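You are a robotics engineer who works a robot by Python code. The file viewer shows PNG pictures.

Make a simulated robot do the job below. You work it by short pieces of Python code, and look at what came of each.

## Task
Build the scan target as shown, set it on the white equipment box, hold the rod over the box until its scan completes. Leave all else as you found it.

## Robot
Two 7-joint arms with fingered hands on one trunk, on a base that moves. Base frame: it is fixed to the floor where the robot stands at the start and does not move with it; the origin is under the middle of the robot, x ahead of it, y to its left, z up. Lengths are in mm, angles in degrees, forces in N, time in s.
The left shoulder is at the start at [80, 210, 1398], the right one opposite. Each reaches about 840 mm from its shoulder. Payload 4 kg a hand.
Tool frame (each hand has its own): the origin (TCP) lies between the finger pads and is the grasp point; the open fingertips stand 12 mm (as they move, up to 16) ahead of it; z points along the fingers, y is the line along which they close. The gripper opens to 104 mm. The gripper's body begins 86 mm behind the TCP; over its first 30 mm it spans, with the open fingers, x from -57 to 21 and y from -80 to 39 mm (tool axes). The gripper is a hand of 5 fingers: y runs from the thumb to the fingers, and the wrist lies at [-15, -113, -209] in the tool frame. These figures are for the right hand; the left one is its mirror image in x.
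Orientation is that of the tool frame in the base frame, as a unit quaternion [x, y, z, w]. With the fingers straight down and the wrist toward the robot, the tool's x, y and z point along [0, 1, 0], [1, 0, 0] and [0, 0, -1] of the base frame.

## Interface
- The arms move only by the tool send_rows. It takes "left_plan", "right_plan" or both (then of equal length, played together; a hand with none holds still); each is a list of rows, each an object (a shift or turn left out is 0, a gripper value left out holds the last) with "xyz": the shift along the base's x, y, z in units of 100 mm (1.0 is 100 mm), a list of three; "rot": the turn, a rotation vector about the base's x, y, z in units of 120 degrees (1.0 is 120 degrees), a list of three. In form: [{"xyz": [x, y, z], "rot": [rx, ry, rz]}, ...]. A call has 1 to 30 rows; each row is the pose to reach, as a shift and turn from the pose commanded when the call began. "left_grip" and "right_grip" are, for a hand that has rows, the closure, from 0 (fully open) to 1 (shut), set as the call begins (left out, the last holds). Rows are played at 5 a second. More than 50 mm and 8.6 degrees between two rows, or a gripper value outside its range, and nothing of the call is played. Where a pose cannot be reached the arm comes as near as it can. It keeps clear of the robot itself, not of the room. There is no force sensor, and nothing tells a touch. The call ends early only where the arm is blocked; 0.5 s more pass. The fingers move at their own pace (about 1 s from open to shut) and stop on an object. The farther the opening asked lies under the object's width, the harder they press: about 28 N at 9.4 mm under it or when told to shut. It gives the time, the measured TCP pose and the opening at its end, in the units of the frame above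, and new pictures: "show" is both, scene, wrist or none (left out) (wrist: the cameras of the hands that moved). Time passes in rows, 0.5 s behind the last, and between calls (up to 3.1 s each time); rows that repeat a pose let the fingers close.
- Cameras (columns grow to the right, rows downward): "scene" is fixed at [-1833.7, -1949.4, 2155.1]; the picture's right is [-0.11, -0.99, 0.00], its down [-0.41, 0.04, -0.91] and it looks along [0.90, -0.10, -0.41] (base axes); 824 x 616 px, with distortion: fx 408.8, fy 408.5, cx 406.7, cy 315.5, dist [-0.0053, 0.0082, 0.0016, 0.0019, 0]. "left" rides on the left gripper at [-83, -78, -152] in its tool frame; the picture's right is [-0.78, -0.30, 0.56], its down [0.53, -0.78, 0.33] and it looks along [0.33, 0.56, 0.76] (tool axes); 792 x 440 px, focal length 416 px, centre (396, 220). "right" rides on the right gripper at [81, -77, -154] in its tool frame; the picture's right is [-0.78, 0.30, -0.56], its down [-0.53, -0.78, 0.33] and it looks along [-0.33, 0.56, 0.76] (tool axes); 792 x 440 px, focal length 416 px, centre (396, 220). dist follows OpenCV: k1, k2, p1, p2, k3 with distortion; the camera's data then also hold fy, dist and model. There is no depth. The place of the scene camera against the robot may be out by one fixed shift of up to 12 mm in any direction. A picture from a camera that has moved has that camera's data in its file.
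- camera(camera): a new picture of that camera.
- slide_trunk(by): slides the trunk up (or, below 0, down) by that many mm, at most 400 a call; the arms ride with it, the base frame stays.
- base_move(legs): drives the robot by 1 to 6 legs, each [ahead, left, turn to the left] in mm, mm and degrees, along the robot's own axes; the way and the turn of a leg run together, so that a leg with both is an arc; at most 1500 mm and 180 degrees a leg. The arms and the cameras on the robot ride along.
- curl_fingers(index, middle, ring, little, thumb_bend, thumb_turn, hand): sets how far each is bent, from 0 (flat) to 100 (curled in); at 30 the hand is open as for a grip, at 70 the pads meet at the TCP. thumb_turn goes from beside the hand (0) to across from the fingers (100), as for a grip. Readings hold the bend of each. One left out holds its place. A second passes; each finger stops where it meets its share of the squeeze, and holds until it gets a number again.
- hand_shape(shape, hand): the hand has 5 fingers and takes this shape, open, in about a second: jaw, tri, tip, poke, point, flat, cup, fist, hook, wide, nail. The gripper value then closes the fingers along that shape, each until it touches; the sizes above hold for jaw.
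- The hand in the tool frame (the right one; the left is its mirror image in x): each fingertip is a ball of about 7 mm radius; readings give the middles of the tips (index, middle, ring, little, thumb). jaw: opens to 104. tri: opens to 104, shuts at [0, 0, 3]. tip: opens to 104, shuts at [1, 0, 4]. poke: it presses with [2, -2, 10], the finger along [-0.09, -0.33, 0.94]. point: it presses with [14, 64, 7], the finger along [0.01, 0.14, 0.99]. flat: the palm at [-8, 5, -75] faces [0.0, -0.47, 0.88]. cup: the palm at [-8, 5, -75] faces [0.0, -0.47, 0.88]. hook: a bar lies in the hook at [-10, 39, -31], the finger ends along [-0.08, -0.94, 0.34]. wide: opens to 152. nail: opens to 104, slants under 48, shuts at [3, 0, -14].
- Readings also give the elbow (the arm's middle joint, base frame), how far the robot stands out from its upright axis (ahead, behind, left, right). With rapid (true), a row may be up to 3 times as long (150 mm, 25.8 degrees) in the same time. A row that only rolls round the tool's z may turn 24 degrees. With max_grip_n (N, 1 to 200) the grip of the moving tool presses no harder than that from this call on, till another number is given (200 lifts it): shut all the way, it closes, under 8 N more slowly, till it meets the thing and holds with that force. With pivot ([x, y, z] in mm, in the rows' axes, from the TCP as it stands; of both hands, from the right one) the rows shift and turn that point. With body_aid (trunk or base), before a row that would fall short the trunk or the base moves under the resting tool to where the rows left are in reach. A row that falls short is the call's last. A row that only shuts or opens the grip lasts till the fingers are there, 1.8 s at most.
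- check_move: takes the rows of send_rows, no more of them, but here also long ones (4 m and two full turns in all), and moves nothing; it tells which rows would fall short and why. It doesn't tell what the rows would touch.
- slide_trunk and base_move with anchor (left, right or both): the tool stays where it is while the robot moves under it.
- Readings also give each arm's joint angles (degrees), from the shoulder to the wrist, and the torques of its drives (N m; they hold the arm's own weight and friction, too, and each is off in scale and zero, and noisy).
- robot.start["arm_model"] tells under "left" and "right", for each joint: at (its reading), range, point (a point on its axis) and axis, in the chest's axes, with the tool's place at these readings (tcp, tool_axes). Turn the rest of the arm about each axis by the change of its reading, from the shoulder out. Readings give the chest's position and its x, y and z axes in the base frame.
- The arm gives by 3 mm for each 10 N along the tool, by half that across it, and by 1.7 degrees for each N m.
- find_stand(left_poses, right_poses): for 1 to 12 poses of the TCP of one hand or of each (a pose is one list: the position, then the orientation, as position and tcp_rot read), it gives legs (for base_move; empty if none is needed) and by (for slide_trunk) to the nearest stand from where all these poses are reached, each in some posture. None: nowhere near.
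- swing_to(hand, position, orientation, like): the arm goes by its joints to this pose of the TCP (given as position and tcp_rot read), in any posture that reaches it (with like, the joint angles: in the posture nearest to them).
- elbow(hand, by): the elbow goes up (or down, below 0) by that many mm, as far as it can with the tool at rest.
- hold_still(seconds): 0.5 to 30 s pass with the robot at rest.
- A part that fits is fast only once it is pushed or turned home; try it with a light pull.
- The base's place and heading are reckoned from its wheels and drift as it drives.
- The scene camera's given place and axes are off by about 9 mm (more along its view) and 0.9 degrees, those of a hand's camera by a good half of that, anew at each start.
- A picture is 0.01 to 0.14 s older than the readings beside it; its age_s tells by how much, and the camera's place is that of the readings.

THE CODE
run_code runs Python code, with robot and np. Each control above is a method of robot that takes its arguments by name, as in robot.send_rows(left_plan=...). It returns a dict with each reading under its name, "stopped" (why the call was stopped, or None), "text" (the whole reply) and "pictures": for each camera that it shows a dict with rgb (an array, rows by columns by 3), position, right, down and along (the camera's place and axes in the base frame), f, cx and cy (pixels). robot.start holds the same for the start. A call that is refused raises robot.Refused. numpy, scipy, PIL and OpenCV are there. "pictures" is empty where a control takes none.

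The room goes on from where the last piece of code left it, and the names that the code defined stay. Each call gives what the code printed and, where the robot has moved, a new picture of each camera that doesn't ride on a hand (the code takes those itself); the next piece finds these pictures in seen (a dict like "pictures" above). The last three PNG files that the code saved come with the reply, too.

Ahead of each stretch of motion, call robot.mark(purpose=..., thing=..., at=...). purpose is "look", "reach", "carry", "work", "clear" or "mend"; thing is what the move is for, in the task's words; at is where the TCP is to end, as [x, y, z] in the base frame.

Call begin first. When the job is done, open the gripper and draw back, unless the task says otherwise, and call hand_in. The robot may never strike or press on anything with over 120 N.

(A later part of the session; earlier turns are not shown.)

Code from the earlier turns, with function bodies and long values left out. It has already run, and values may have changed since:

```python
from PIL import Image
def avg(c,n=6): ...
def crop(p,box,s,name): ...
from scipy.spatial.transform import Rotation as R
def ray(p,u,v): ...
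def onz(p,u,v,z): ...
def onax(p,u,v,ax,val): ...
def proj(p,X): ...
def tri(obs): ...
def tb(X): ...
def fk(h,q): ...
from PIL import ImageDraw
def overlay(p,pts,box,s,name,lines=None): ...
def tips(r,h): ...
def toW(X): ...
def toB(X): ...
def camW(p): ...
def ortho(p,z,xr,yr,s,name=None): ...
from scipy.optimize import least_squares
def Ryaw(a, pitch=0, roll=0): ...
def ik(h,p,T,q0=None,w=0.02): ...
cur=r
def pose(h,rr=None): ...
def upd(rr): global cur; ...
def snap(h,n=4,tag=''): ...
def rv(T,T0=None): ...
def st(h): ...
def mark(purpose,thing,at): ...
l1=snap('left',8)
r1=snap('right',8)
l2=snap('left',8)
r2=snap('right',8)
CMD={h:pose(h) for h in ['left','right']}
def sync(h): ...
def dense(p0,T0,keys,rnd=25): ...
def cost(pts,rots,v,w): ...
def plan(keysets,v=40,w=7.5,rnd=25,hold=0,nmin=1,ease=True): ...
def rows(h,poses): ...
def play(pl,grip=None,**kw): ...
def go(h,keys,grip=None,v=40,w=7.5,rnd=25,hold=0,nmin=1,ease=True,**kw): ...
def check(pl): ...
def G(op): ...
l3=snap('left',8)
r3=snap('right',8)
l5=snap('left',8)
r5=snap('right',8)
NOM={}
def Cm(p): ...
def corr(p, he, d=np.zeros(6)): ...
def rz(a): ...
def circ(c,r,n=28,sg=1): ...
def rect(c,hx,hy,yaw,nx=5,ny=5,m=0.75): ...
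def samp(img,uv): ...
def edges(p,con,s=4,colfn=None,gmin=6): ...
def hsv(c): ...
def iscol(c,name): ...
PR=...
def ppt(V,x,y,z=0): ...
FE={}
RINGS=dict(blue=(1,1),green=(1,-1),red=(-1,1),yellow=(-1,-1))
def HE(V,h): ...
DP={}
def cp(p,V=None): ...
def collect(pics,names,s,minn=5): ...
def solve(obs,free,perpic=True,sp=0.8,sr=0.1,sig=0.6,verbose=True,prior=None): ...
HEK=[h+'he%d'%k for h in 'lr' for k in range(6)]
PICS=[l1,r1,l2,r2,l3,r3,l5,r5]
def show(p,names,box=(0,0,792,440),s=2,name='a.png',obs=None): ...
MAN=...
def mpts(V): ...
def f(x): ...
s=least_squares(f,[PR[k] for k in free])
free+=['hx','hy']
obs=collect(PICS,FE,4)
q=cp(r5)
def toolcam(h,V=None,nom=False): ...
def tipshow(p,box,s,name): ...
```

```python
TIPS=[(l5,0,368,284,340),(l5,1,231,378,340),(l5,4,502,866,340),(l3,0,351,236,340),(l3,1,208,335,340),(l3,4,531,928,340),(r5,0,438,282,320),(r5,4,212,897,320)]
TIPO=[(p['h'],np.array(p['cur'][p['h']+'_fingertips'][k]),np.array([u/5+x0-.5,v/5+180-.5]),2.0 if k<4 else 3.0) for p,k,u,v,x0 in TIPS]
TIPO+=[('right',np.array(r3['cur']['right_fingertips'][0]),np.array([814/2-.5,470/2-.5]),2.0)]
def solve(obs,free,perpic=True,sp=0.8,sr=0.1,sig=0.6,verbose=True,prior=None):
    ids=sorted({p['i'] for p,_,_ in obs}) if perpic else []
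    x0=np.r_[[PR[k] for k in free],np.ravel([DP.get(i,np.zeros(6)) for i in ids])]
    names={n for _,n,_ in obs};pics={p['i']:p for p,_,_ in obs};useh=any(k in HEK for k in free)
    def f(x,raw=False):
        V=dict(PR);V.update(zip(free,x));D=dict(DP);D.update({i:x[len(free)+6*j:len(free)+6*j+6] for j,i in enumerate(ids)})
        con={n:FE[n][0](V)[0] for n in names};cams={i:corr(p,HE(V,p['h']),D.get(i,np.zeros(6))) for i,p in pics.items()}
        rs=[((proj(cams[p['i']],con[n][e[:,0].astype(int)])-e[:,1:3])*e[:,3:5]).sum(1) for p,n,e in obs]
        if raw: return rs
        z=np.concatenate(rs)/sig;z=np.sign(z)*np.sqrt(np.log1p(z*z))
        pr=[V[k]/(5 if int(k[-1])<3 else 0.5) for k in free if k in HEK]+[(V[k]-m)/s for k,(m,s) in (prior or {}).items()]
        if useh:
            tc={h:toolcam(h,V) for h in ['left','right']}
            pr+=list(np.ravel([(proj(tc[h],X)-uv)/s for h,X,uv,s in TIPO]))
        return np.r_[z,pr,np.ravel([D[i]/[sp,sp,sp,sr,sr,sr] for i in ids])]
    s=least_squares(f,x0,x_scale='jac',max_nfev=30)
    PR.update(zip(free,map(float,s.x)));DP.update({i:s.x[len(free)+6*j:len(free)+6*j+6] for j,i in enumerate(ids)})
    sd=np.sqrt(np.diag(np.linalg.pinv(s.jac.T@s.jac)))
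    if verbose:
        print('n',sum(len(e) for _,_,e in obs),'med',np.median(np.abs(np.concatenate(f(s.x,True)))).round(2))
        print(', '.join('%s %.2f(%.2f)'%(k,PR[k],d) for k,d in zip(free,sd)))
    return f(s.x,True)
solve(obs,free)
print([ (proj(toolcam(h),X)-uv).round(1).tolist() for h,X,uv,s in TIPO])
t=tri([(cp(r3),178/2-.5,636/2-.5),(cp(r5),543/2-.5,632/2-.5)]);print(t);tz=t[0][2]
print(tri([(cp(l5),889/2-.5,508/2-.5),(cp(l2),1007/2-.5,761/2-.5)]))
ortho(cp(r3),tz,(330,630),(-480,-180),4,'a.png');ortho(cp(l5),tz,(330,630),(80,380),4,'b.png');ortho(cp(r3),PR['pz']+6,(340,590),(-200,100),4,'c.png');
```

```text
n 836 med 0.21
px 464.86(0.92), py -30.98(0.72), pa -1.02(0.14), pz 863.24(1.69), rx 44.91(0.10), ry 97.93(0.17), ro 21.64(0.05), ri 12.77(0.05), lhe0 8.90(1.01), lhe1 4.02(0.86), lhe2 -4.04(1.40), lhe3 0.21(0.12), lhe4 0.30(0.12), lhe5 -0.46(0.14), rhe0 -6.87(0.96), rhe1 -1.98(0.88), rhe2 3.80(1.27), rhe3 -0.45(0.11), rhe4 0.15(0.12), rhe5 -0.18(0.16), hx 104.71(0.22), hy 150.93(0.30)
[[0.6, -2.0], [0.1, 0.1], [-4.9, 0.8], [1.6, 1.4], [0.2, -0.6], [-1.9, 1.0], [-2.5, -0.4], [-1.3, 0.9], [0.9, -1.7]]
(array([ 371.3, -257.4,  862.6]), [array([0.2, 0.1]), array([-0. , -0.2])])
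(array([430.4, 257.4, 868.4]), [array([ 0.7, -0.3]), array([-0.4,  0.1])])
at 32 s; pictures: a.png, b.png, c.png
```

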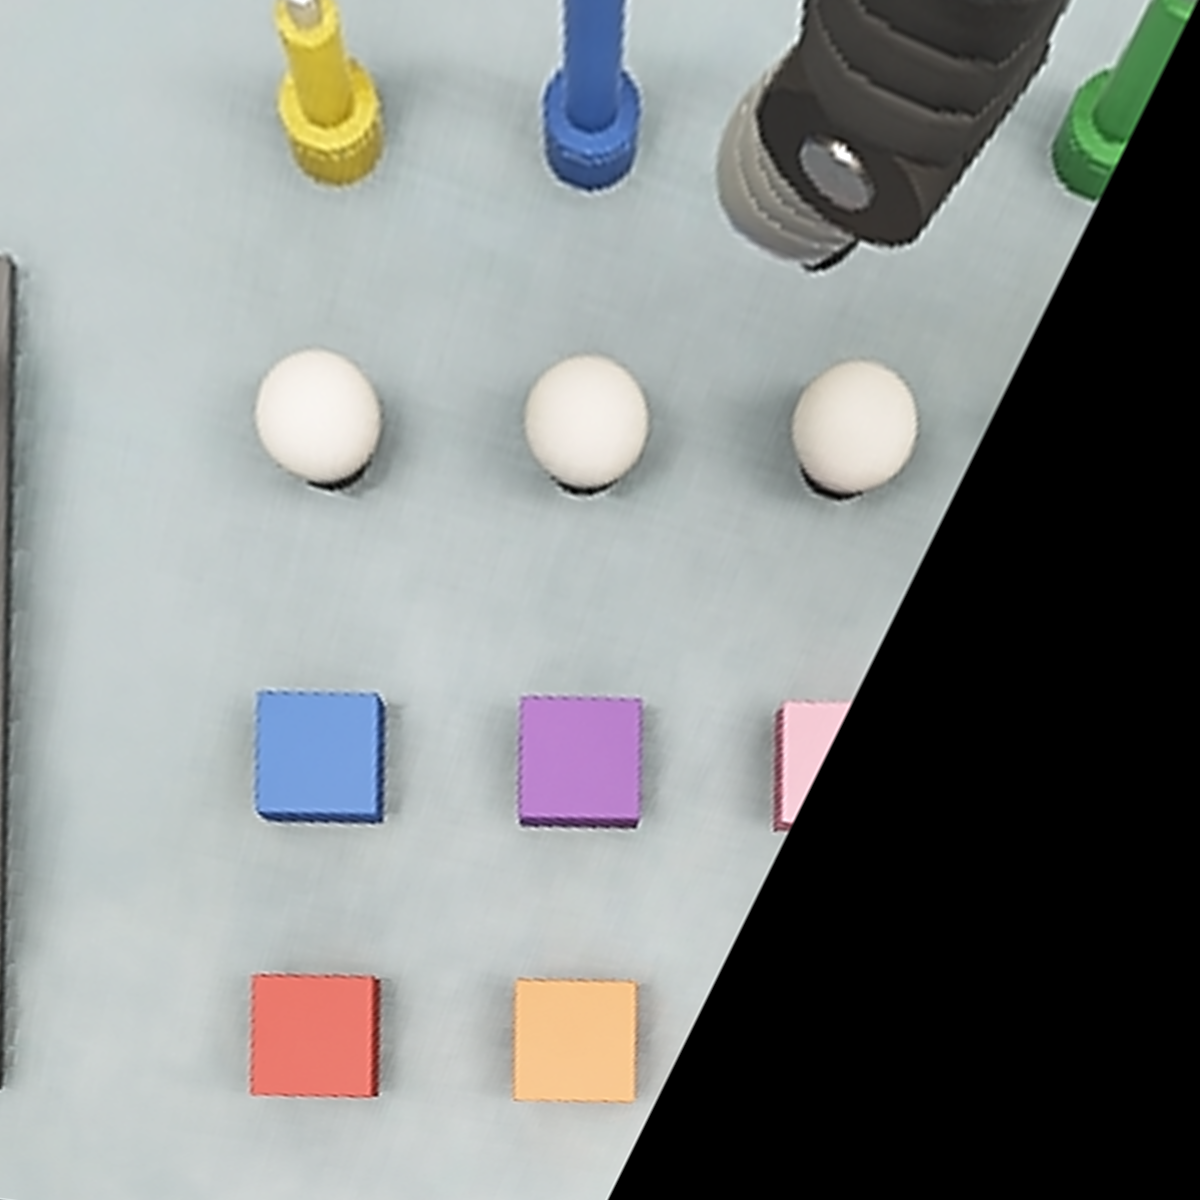

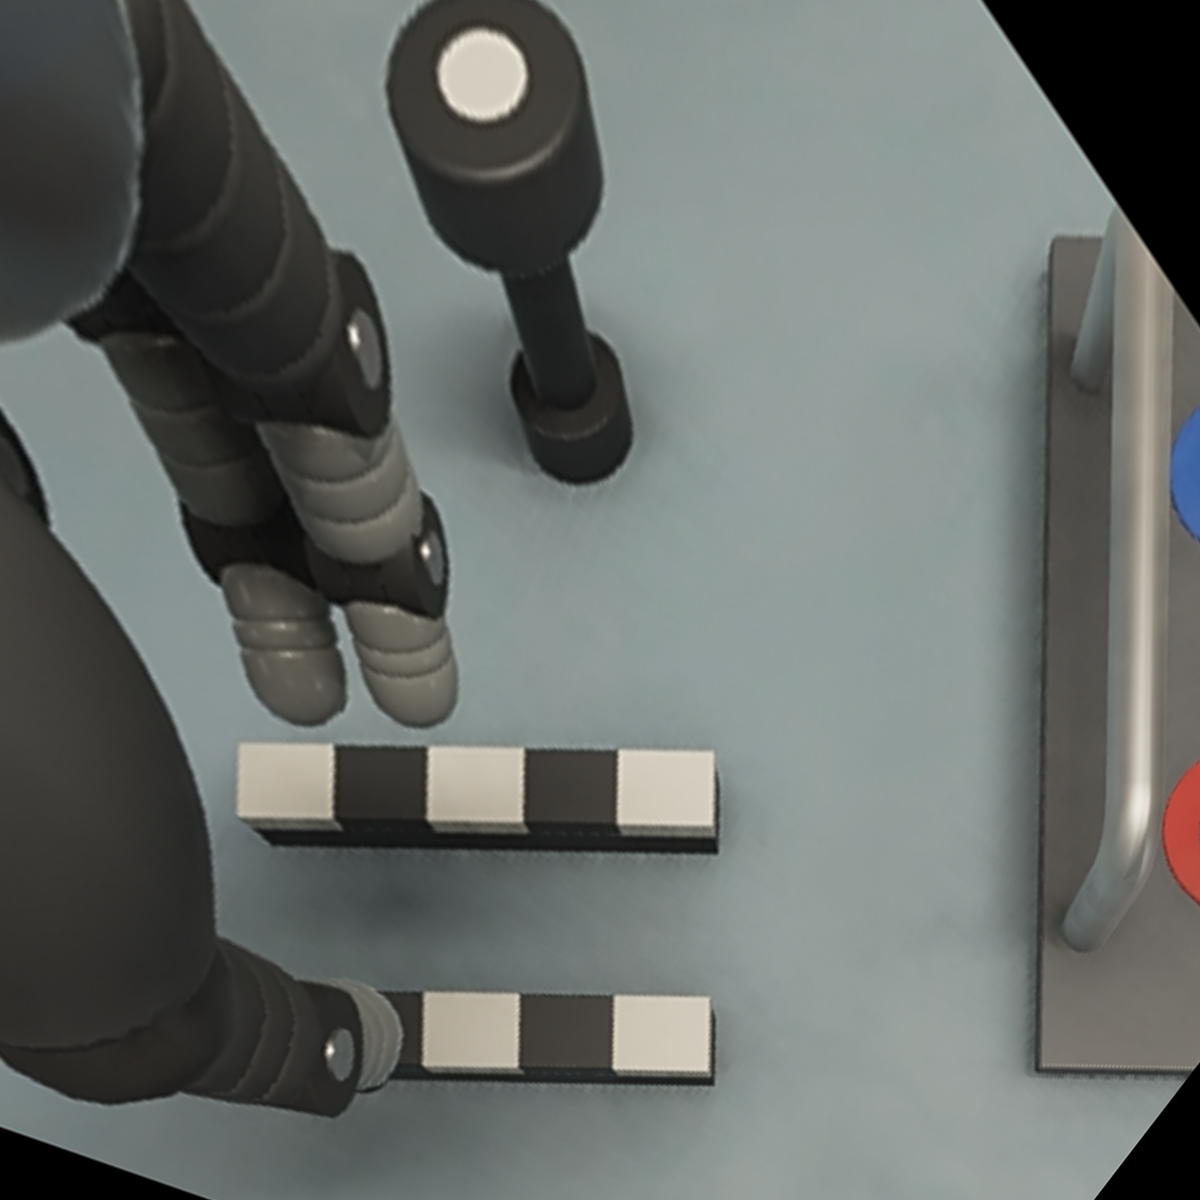

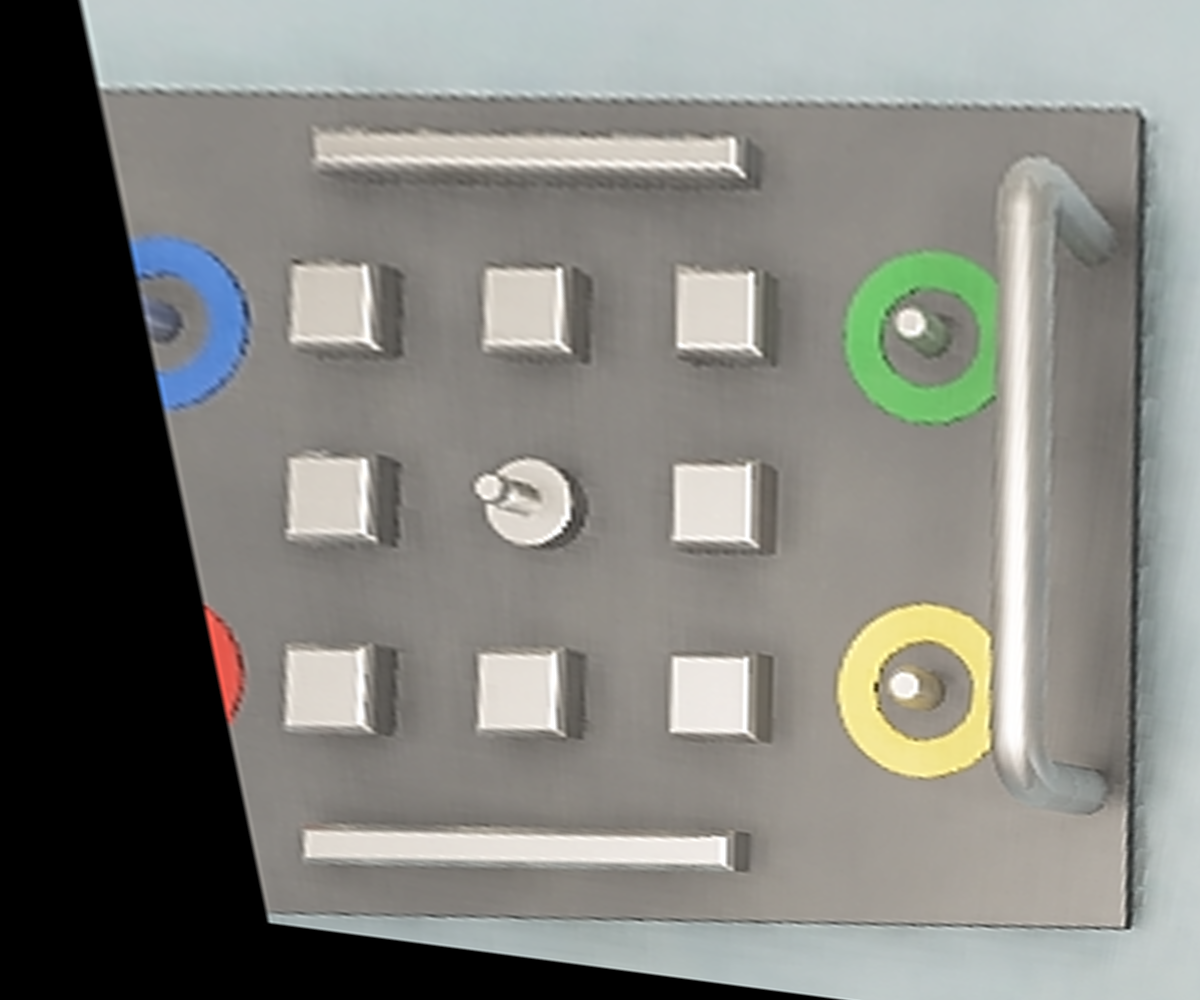

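```python
TIL=dict(red=(371.3,-257.4),orange=(370,-323),yellow=(368.7,-388.5),green=(367.4,-454),blue=(442,-258.7),purple=(440.7,-324),pink=(439.4,-389.5),white=(438,-455))
PR.update(tz=864.,th=15.0,bz=866.,bh=9.0,bl=11.8,sp=48.3,sh=9.7,sz=7.,railx=87.,railh=4.,raill=52.)
def tilecol(c):
    def fn(i,o):
        if not iscol(i,c): return False
        h,s,v=hsv(o)
        return True
    return fn
for c,(x,y) in TIL.items():
    PR.update({c+'x':x,c+'y':y,c+'a':-1.1})
    FE['t_'+c]=(lambda V,c=c:rect([V[c+'x'],V[c+'y'],V['tz']],V['th'],V['th'],V[c+'a'],7,7),tilecol(c))
PR.update(b1x=431.5,b1y=258.5,b1a=-1.1,b2x=370.5,b2y=259.5,b2a=-1.1)
for b in ['b1','b2']:
    for k in [-1,0,1]:
        FE[b+'_%d'%k]=(lambda V,b=b,k=k:rect(np.array([V[b+'x'],V[b+'y'],V['bz']])+rz(V[b+'a'])@[0,4*k*V['bl'],0],V['bh'],V['bl'],V[b+'a'],5,6),lambda i,o:hsv(i)[2]>0.62 and 20<hsv(i)[0]<70)
for a in [-1,0,1]:
    for b in [-1,0,1]:
        if a or b: FE['s%d%d'%(a,b)]=(lambda V,a=a,b=b:rect(ppt(V,a*V['sp'],b*V['sp'],V['sz']),V['sh'],V['sh'],V['pa'],4,4),lambda i,o:hsv(i)[2]>0.66 and hsv(o)[2]<hsv(i)[2]-0.15)
for a in [-1,1]:
    FE['rail%d'%a]=(lambda V,a=a:rect(ppt(V,a*V['railx'],0,V['sz']),V['railh'],V['raill'],V['pa'],2,12,0.7),lambda i,o:hsv(i)[2]>0.66 and hsv(o)[2]<hsv(i)[2]-0.15)
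t=tri([(cp(p),d['mast'][0]/2-.5,d['mast'][1]/2-.5) for p,d in MAN if 'mast' in d]);print(t)
PR.update(mastx=t[0][0],masty=t[0][1],mastz=t[0][2],mr=8.)
FE['mast']=(lambda V:circ([V['mastx'],V['masty'],V['mastz']],V['mr'],16),lambda i,o:hsv(i)[2]>0.66 and hsv(o)[2]<0.45)
VT=['red','orange','blue','purple','pink']
names=[n for n in FE if not n.startswith('t_') or n[2:] in VT]
free=['px','py','pa','pz','rx','ry','ro','ri','hx','hy','tz','th','bz','bh','bl','sp','sh','sz','railx','railh','raill','mastx','masty','mastz','mr']+[b+k for b in ['b1','b2']+VT for k in 'xya']+HEK
import time;t0=time.time()
obs=collect(PICS,names,4);solve(obs,free,verbose=False)
obs=collect(PICS,names,2);rs=solve(obs,free)
print(time.time()-t0)
for i in DP: print(i,DP[i].round(2).tolist())
print([ (proj(toolcam(h),X)-uv).round(1).tolist() for h,X,uv,s in TIPO])
show(r5,names,(220,0,580,440),3,'a.png');show(l5,names,(340,0,792,400),3,'b.png');show(r3,names,(0,0,330,440),3,'c.png')
```

```text
(array([529.7, 237.8, 930. ]), [array([ 0.6, -0.2]), array([-0.1,  0. ]), array([-0.1, -0.5]), array([-1.1,  0.6]), array([-0.3, -0.1])])
n 2377 med 0.15
px 465.49(0.84), py -30.58(0.63), pa -1.15(0.13), pz 861.82(1.55), rx 45.03(0.08), ry 97.99(0.16), ro 21.65(0.05), ri 12.85(0.05), hx 104.89(0.19), hy 151.07(0.29), tz 867.89(1.61), th 14.86(0.05), bz 868.10(1.60), bh 9.11(0.04), bl 11.62(0.03), sp 47.98(0.08), sh 9.55(0.03), sz 7.14(0.12), railx 86.98(0.15), railh 3.57(0.05), raill 52.52(0.16), mastx 531.04(1.21), masty 238.17(0.87), mastz 928.21(1.54), mr 8.20(0.09), b1x 431.23(1.19), b1y 259.95(0.92), b1a -1.17(0.15), b2x 371.29(1.16), b2y 261.14(0.95), b2a -1.13(0.16), redx 370.98(0.78), redy -258.56(0.64), reda -1.04(0.46), orangex 369.46(0.83), orangey -323.61(0.67), orangea -0.68(0.49), bluex 440.80(0.80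), bluey -259.82(0.61), bluea -0.93(0.48), purplex 439.43(0.85), purpley -324.75(0.65), purplea -1.35(0.58), pinkx 438.04(0.95), pinky -389.79(0.75), pinka -0.26(1.44), lhe0 9.91(0.85), lhe1 4.47(0.80), lhe2 -2.64(1.27), lhe3 0.16(0.10), lhe4 0.27(0.08), lhe5 -0.33(0.13), rhe0 -6.33(0.82), rhe1 -1.22(0.78), rhe2 3.65(1.19), rhe3 -0.32(0.09), rhe4 0.11(0.10), rhe5 -0.04(0.14)
71.89588332176208
0 [-0.02, -0.26, -0.32, -0.03, 0.04, -0.01]
1 [0.31, 0.02, -0.24, 0.01, -0.05, 0.04]
2 [0.01, 0.63, -0.02, 0.07, 0.02, 0.03]
3 [-0.14, -0.43, 0.42, -0.03, 0.0, -0.01]
4 [0.01, 0.18, 0.15, -0.06, -0.03, -0.05]
5 [-0.39, -0.45, 0.43, -0.05, 0.03, 0.02]
8 [0.04, -0.28, 0.09, 0.02, -0.03, 0.06]
9 [0.2, 0.58, -0.51, 0.04, 0.01, -0.07]
[[0.7, -2.3], [0.0, -0.0], [-4.3, 1.5], [1.8, 1.0], [0.1, -0.8], [-1.2, 1.8], [-2.3, 0.1], [-0.9, 1.8], [1.1, -1.2]]
at 32 s; pictures: a.png, b.png, c.png
```

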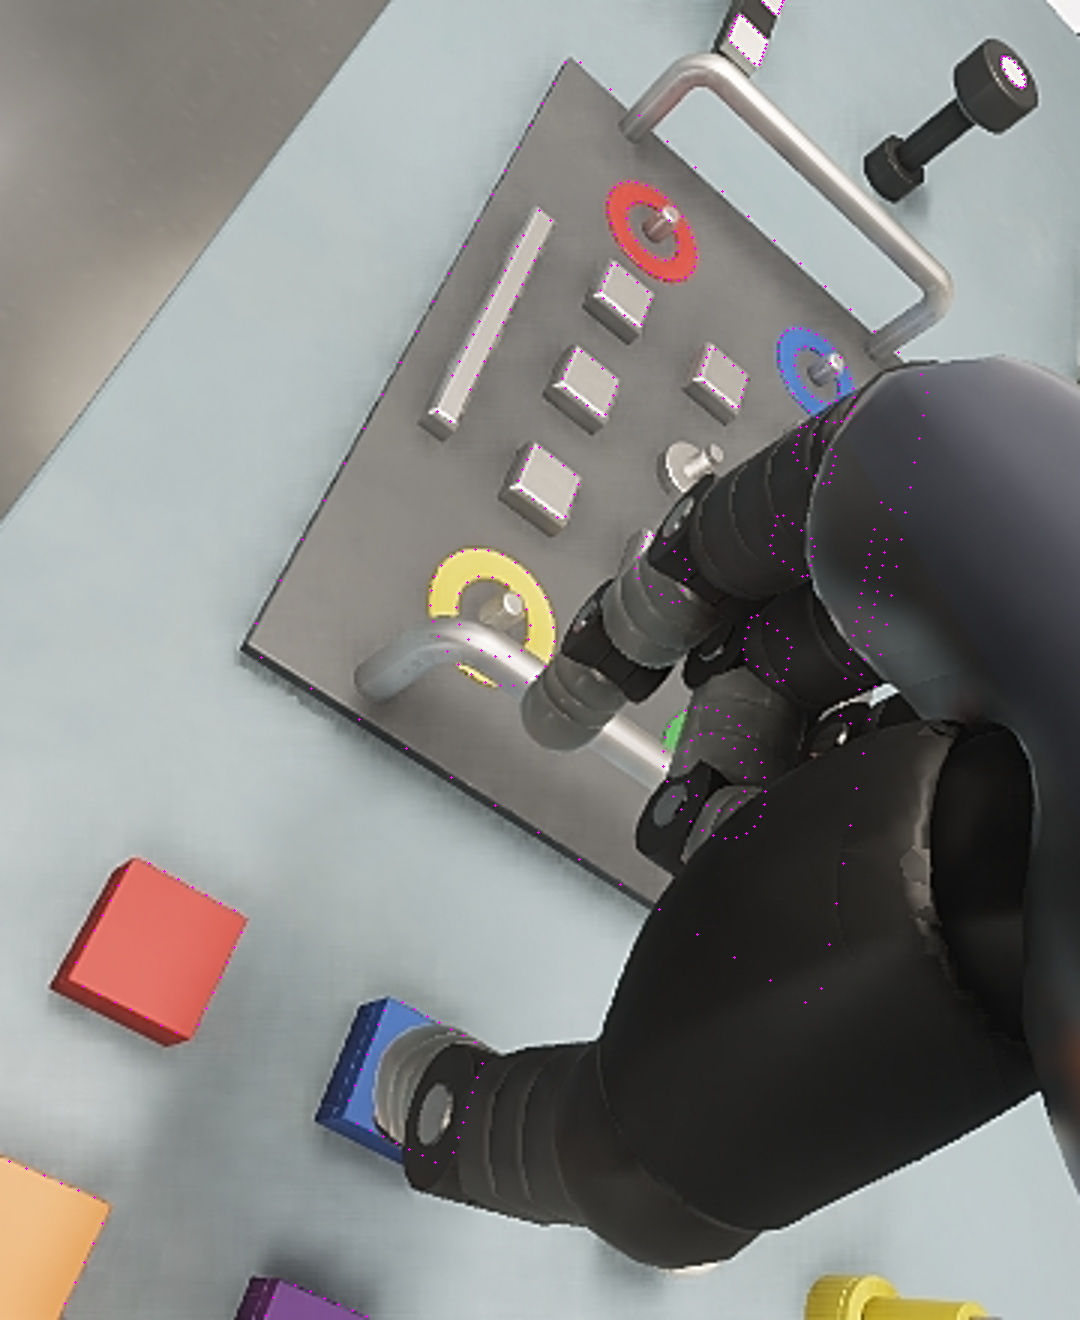

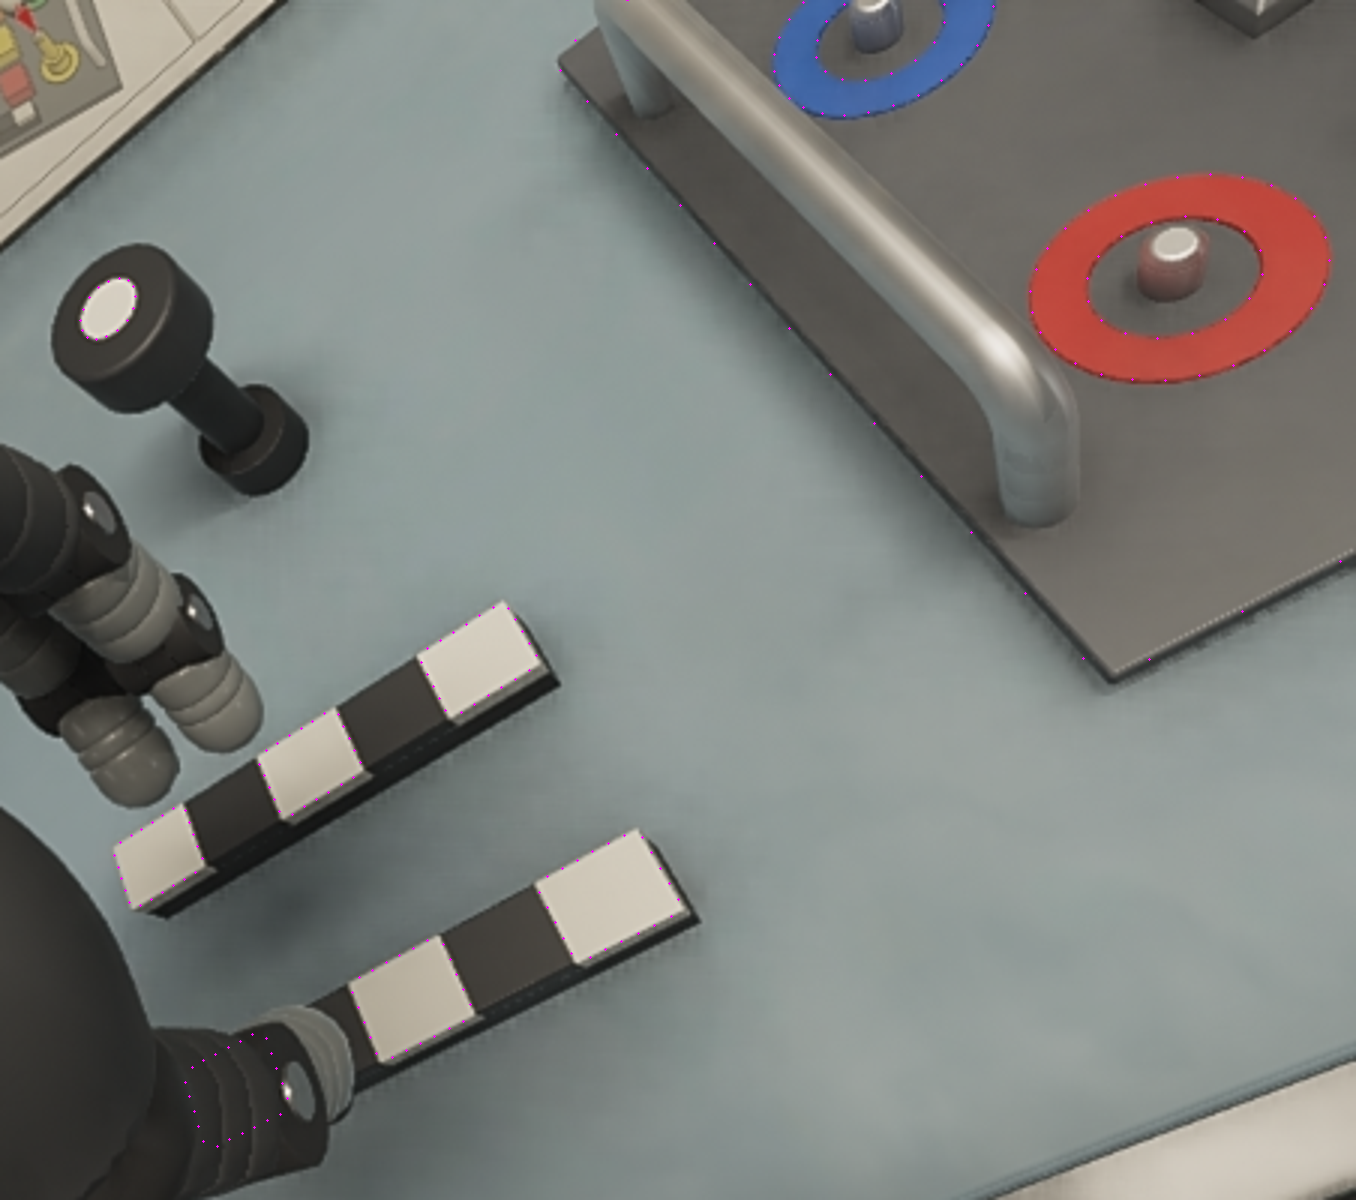

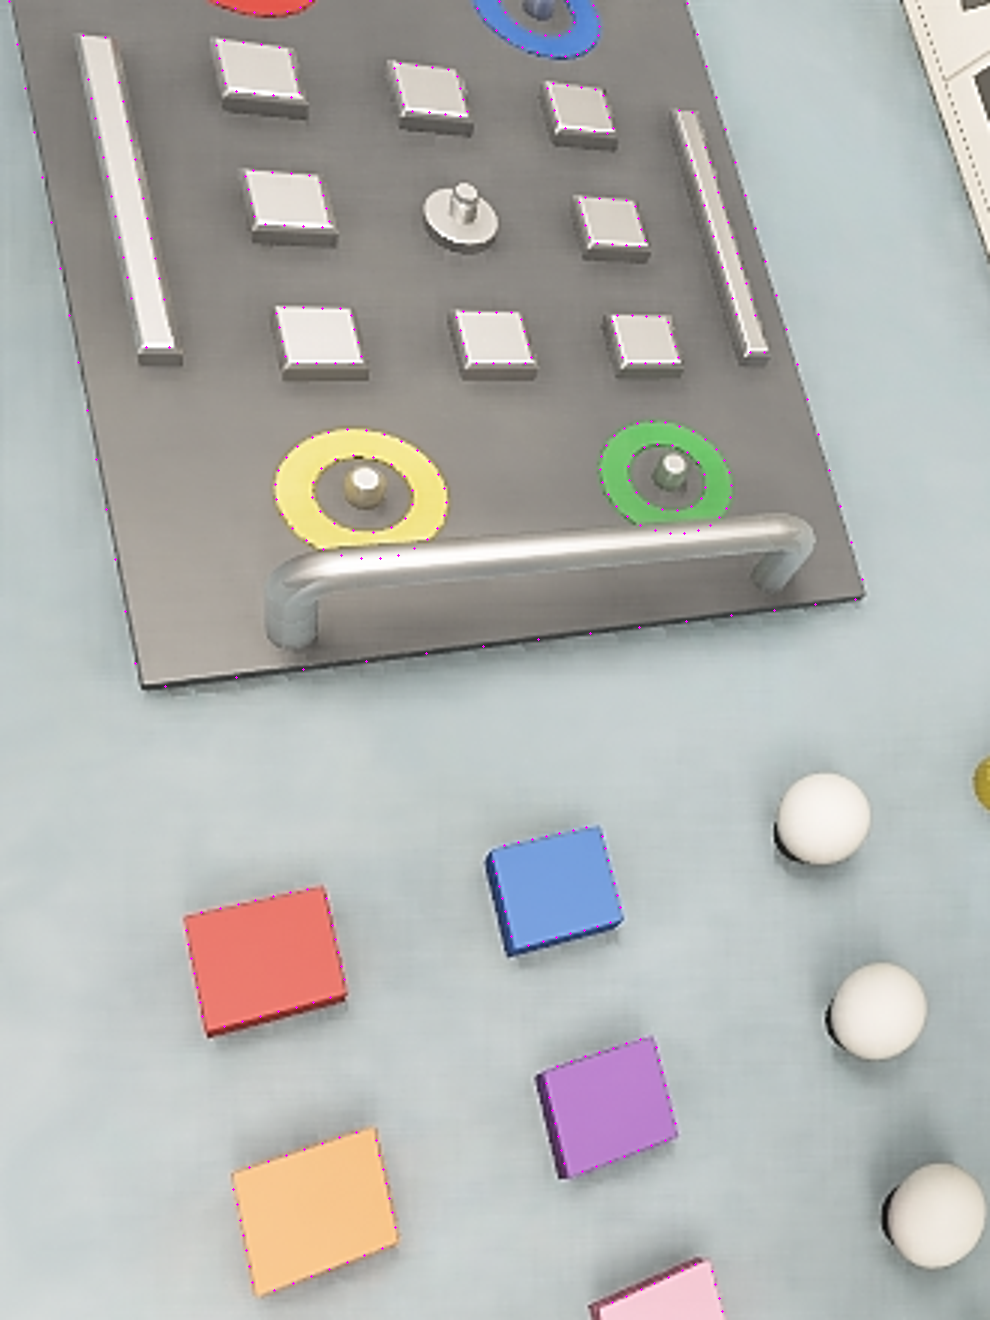

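```python
def zbelow(q,top,uv):
    zs=np.arange(-60,60,0.05);d=np.linalg.norm(proj(q,np.array(top)+zs[:,None]*[0,0,1])-uv,axis=1);return top[2]+zs[d.argmin()],d.min()
q=cp(r5);c=np.array([PR['redx'],PR['redy'],PR['tz']])
print(zbelow(q,c+rz(-1.1)@[-15,-15,0],[220+99/6-.5,270+354/6-.5]),zbelow(q,c+rz(-1.1)@[15,-15,0],[220+337/6-.5,270+476/6-.5]))
c=np.array([PR['bluex'],PR['bluey'],PR['tz']]);print(zbelow(q,c+rz(-1.1)@[-15,-15,0],[220+630/6-.5,270+621/6-.5]))
q=cp(l5);c=np.array([PR['b1x'],PR['b1y'],PR['bz']]);print(zbelow(q,c+rz(-1.15)@[-9.1,-58.1,0],[340+560/3-.5,684/3-.5]),zbelow(q,c+rz(-1.15)@[-9.1,58.1,0],[340+167/3-.5,918/3-.5]))
ACT=set(names)
def fitpose(p,obs,d0,sp,sr,sig=0.5):
    he=HE(PR,p['h']);P=np.concatenate([FE[n][0](PR)[0][e[:,0].astype(int)] for _,n,e in obs]);E=np.concatenate([e for _,_,e in obs])
    def f(d,raw=False):
        z=((proj(corr(p,he,d),P)-E[:,1:3])*E[:,3:5]).sum(1)
        if raw: return z
        z=z/sig;return np.r_[np.sign(z)*np.sqrt(np.log1p(z*z)),d/np.array([sp]*3+[sr]*3)]
    s=least_squares(f,d0,x_scale=[1,1,1,.2,.2,.2]);return s.x,f(s.x,True),np.sqrt(np.diag(np.linalg.pinv(s.jac.T@s.jac)))
def locate(p,names=None,sp=1.0,sr=0.12,quiet=False):
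    names=ACT if names is None else names;DP[p['i']]=np.zeros(6)
    for s,sig in [(4,1.5),(2,0.5)]:
        obs=collect([p],names,s)
        if not obs: print('no features');break
        d,z,sd=fitpose(p,obs,DP[p['i']],sp,sr,sig);DP[p['i']]=d
    q=cp(p);tc=toolcam(p['h']);T=Cm(q)@Cm(tc).T;t=q['position']-T@tc['position'];p['vt'],p['vT']=t,T
    if obs and not quiet: print('loc',p['h'],'n',len(z),'med %.2f'%np.median(abs(z)),'d',d.round(2).tolist(),'sd',sd[:3].round(2).tolist(),'tcp',t,'rot',rv(T).round(2).tolist(),'cmd-',CMD[p['h']][0]-t)
    return t,T
for p in [l5,r5]: locate(p)
print(pose('left')[0],pose('right')[0])
```

```text
(np.float64(854.4938043798086), np.float64(0.23935999023670076)) (np.float64(853.2938043798088), np.float64(0.023452585633552778))
(np.float64(853.0938043798087), np.float64(0.01595449842167398))
(np.float64(854.6036674228629), np.float64(0.47638699065708306)) (np.float64(852.903667422863), np.float64(1.0909281858936108))
loc left n 196 med 0.15 d [-0.0, -0.37, 0.06, 0.04, -0.04, 0.07] sd [0.31, 0.33, 0.23] tcp [370.7 246.5 965.9] rot [0.07, 0.2, -1.12] cmd- [ 1.3  1.5 -0.9]
loc right n 313 med 0.20 d [0.23, 0.58, -0.48, 0.04, 0.02, -0.07] sd [0.35, 0.17, 0.34] tcp [ 383.2 -261.7  992.1] rot [-0.04, -0.09, 88.87] cmd- [ 1.8 -0.3 -2.1]
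[372.9 248.4 966.3] [ 384.7 -260.1  992. ]
at 32 s; pictures: none, as the robot has not moved
```

```python
TABLE=853.6
def vis(h,n=3,names=None,setcmd=True,**k):
    p=snap(h,n);t,T=locate(p,names,**k)
    if setcmd: CMD[h]=(t,T)
    return p
CMD['left']=(l5['vt'],l5['vT']);CMD['right']=(r5['vt'],r5['vT'])
g=np.array([PR['b2x'],PR['b2y'],866.5]);Tg=Ryaw(-1.15)
mark('reach','scale bar',g)
go('left',[(g+[0,0,45],Tg),(g,Tg)],v=30,rnd=20)
st('left')
ACT-={'b2_-1','b2_0','b2_1'}
la=vis('left',setcmd=False,names=ACT|{'b2_-1','b2_0','b2_1'})
play({'left':[CMD['left']]},{'left':1.0})
st('left');print(cur['left_fingertips'])
lb=vis('left',setcmd=False)
crop(la,(280,60,792,440),2.5,'a.png');show(lb,['b2_-1','b2_0','b2_1'],(280,60,792,440),2.5,'b.png')
```

```text
TEXT ["left joints allow a turn about the tool's z of: [320.0, -80.0]"]
left tcp [370.1 263.4 867.5] rot [-0.1 -0.2 -1.5] open 36.1 q [90.4, 63.8, -133.8, 114.3, 8.7, -43.9, 63.5] t 33.7
loc left n 78 med 0.12 d [-0.73, -0.65, 0.29, 0.01, 0.04, 0.01] sd [0.22, 0.28, 0.35] tcp [368.8 262.3 866.6] rot [-0.17, -0.11, -1.55] cmd- [ 2.5 -1.2 -0.1]
TEXT ["left joints allow a turn about the tool's z of: [320.0, -80.0]"]
left tcp [370.1 263.5 867.9] rot [-0.  -0.2 -1.5] open 13.6 q [90.4, 63.9, -133.8, 114.3, 8.7, -43.9, 63.5] t 35.0
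[[-9.3, 12.7, 4.2], [9.2, 14.7, 4.1], [24.4, -6.4, -56.3], [37.0, -8.4, -61.7], [0.0, -15.5, 2.8]]
loc left n 38 med 0.17 d [-0.71, -0.62, 0.41, -0.01, 0.04, -0.0] sd [0.42, 0.39, 0.46] tcp [368.9 262.4 867.1] rot [-0.15, -0.12, -1.55] cmd- [ 2.4 -1.2 -0.6]
at 35 s; pictures: scene, a.png, b.png
```

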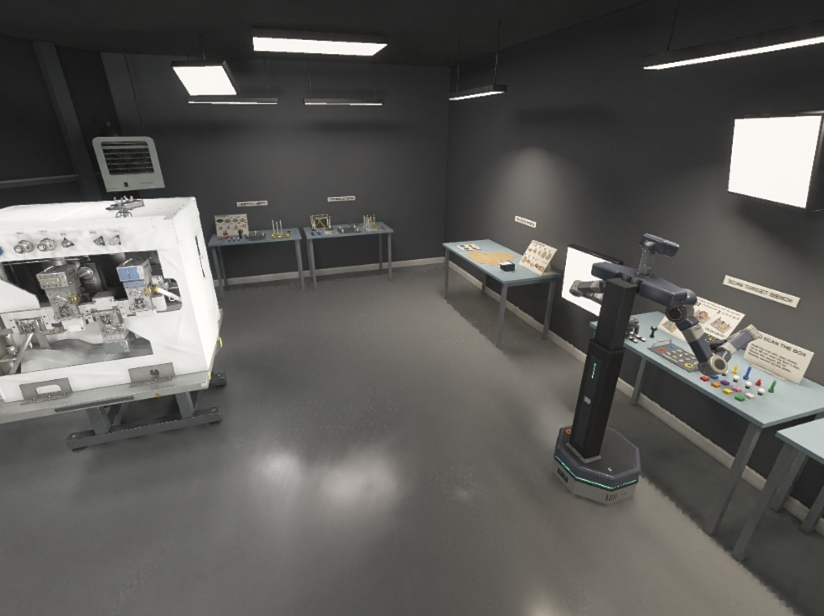

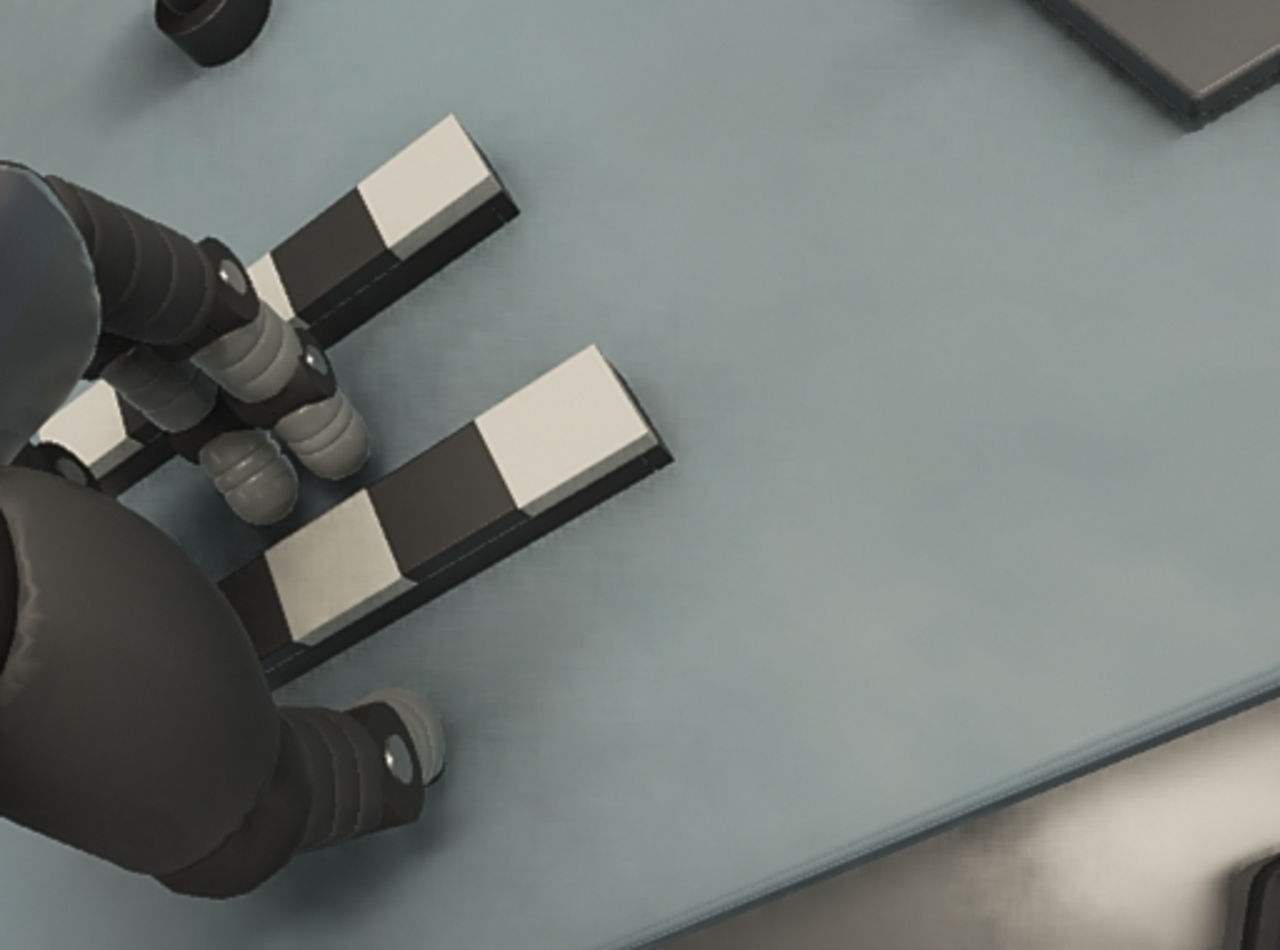

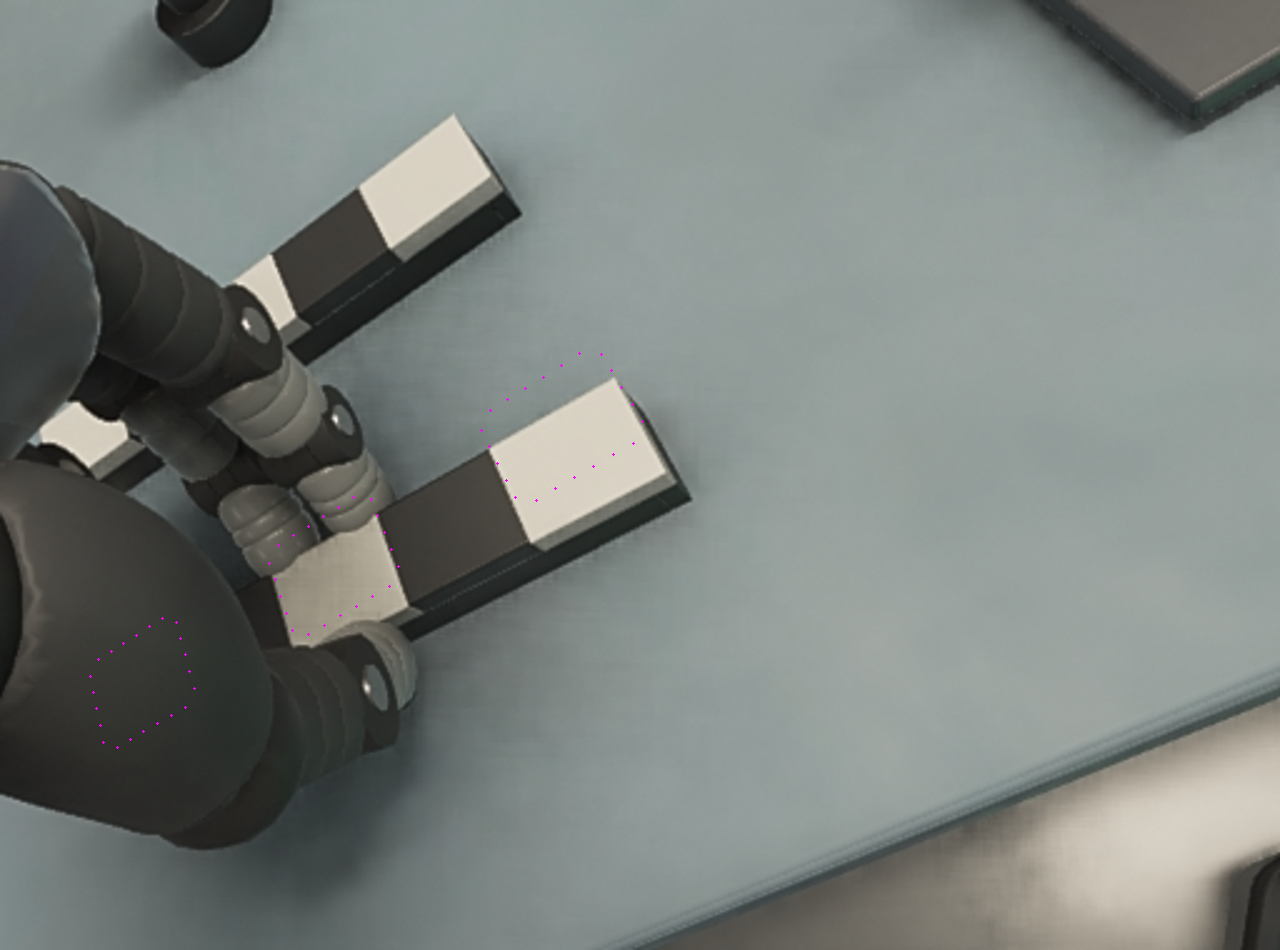

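```python
def xform(con,t,Q): return con[0]@Q.T+t,con[1]@Q.T,con[2]@Q.T
whitetop=lambda i,o:hsv(i)[2]>0.55 and 20<hsv(i)[0]<70 and hsv(i)[1]>0.05 and hsv(o)[2]<hsv(i)[2]-0.06
MODEL={'bar':[(rect([0,4*k*PR['bl'],0],PR['bh'],PR['bl'],0,7,8,0.8),whitetop) for k in (-1,0,1)]}
for c in TIL: MODEL[c]=[(rect([0,0,0],14.9,14.9,0,12,12,0.85),tilecol(c))]
def fitpart(p,model,t0,Q0,sp=(2,2,2),sr=(2,2,3),ss=(8,4,2),name=None,quiet=False):
    q=cp(p);x=np.zeros(6);t0=np.array(t0,float)
    def ps(x): return t0+x[:3],R.from_rotvec(np.radians(x[3:])).as_matrix()@Q0
    for s in ss:
        t,Q=ps(x);Ps=[];Es=[]
        for con,fn in model:
            if callable(con): con=con(q,t,Q)
            e=edges(q,xform(con,t,Q),s,fn);Ps.append(con[0][e[:,0].astype(int)]);Es.append(e)
        P=np.concatenate(Ps);E=np.concatenate(Es);sig=max(0.4,s/4)
        def f(x,raw=False):
            t,Q=ps(x);z=((proj(q,P@Q.T+t)-E[:,1:3])*E[:,3:5]).sum(1)
            if raw: return z
            z=z/sig;return np.r_[np.sign(z)*np.sqrt(np.log1p(z*z)),x/np.r_[sp,sr]]
        so=least_squares(f,x);x=so.x
    t,Q=ps(x);sd=np.sqrt(np.diag(np.linalg.pinv(so.jac.T@so.jac)))
    if not quiet: print('part n',len(P),'med %.2f'%np.median(abs(f(x,True))),'t',t.round(2).tolist(),'rot',rv(Q,np.eye(3)).round(2).tolist(),'sd',sd.round(2).tolist())
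    if name:
        u,v=proj(q,t);box=(int(u-130),int(v-110),int(u+130),int(v+110));im=overlay(q,[],box,4,name);d=ImageDraw.Draw(im)
        for u,v in (E[:,1:3]+0.5-box[:2])*4: d.ellipse([u-2,v-2,u+2,v+2],fill=(0,255,0))
        for con,fn in model:
            if callable(con): con=con(q,t,Q)
            for u,v in (proj(q,xform(con,t,Q)[0])+0.5-box[:2])*4: d.ellipse([u-1,v-1,u+1,v+1],fill=(255,0,255))
        im.save(name)
    return t,Q
t,Q=fitpart(lb,MODEL['bar'],[368.5,261.1,868.1],rz(-4.5),sp=(3,3,0.7),sr=(1,2,3),name='a.png')
def inhand(p,t,Q): return p['vT'].T@(t-p['vt']),p['vT'].T@Q
def toolfor(ih,t,Q): T=Q@ih[1].T;return np.array(t)-T@ih[0],T
IH=inhand(lb,t,Q);print(IH[0])
SEAT=PR['pz']+14.3
tgt=ppt(PR,87,0);tgt[2]=SEAT;Qp=rz(PR['pa'])
p1,T1=toolfor(IH,tgt+[0,0,20],Qp);print(p1,rv(T1))
CMD['left']=(lb['vt'],lb['vT']);p0,T0=CMD['left']
pl=plan({'left':[(p0+[0,0,75],T0),(np.r_[p1[:2],945],T1),(p1,T1)]},v=40,rnd=30);check(pl)
```

```text
part n 50 med 0.12 t [366.75, 261.71, 868.53] rot [0.17, 1.09, -3.56] sd [0.19, 0.12, 0.31, 0.49, 0.67, 0.27]
[-0.7 -2.1 -1.5]
[554.6 -31.6 894.7] [-0.3 -1.2  0.9]
every row is in reach
left fingertips at the last pose, as now bent (base frame): [[169.0, -4050.0, 891.0], [187.0, -4047.0, 891.0], [197.0, -4022.0, 950.0], [209.0, -4018.0, 956.0], [171.0, -4021.0, 891.0]]
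at 35 s; pictures: scene, a.png
```

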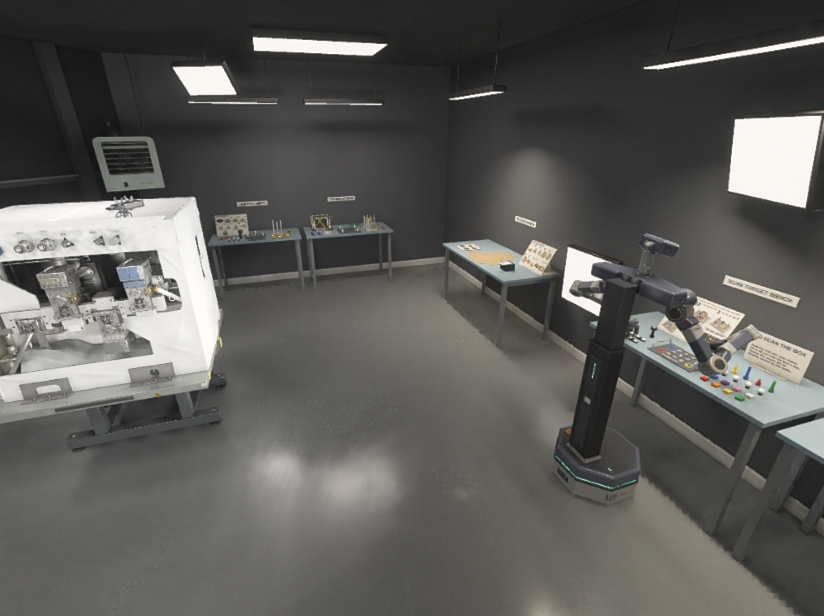

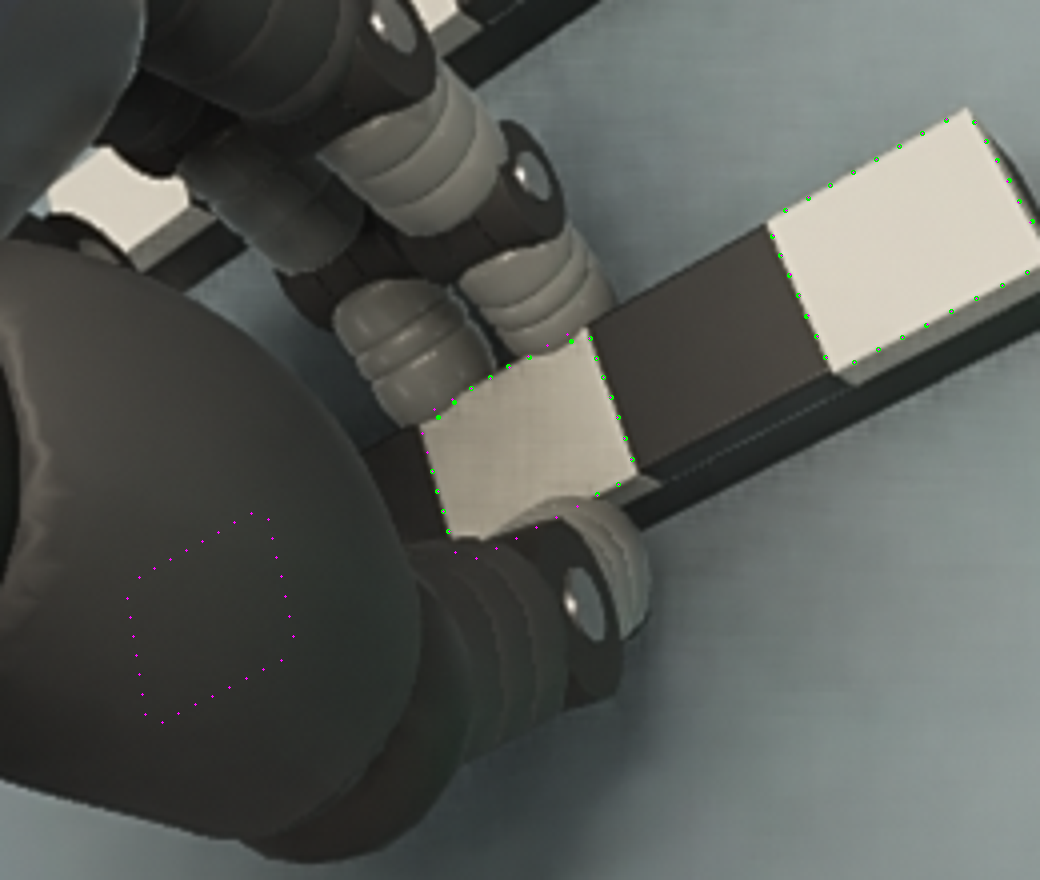

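```python
mark('carry','scale bar',p1)
play(pl);st('left')
lc=vis('left')
t,Q=fitpart(lc,MODEL['bar'],lc['vt']+lc['vT']@IH[0],lc['vT']@IH[1],sp=(1,1,.5),sr=(1,1.5,1.5),ss=(4,2),name='a.png');print(inhand(lc,t,Q)[0],t-tgt)
show(lc,ACT,name='b.png')
```

```text
TEXT ["left joints allow a turn about the tool's z of: [50.0, -80.0]"]
left tcp [559.  -32.6 893.2] rot [-0.3 -1.4  1.1] open 9.9 q [6.1, 58.4, -89.3, 69.9, 21.7, -67.8, 78.1] t 38.1
loc left n 59 med 0.43 d [0.96, 0.71, 0.6, -0.04, -0.04, 0.04] sd [0.36, 0.29, 0.25] tcp [557.3 -32.7 892.4] rot [-0.28, -1.29, 1.04] cmd- [-2.7  1.1  2.3]
part n 10 med 0.53 t [554.76, -35.06, 893.8] rot [0.27, -0.23, -1.01] sd [0.35, 0.23, 0.43, 0.96, 1.48, 1.32]
[-2.3 -2.5 -1.5] [ 2.3 -2.7 17.7]
at 38 s; pictures: scene, a.png, b.png
```

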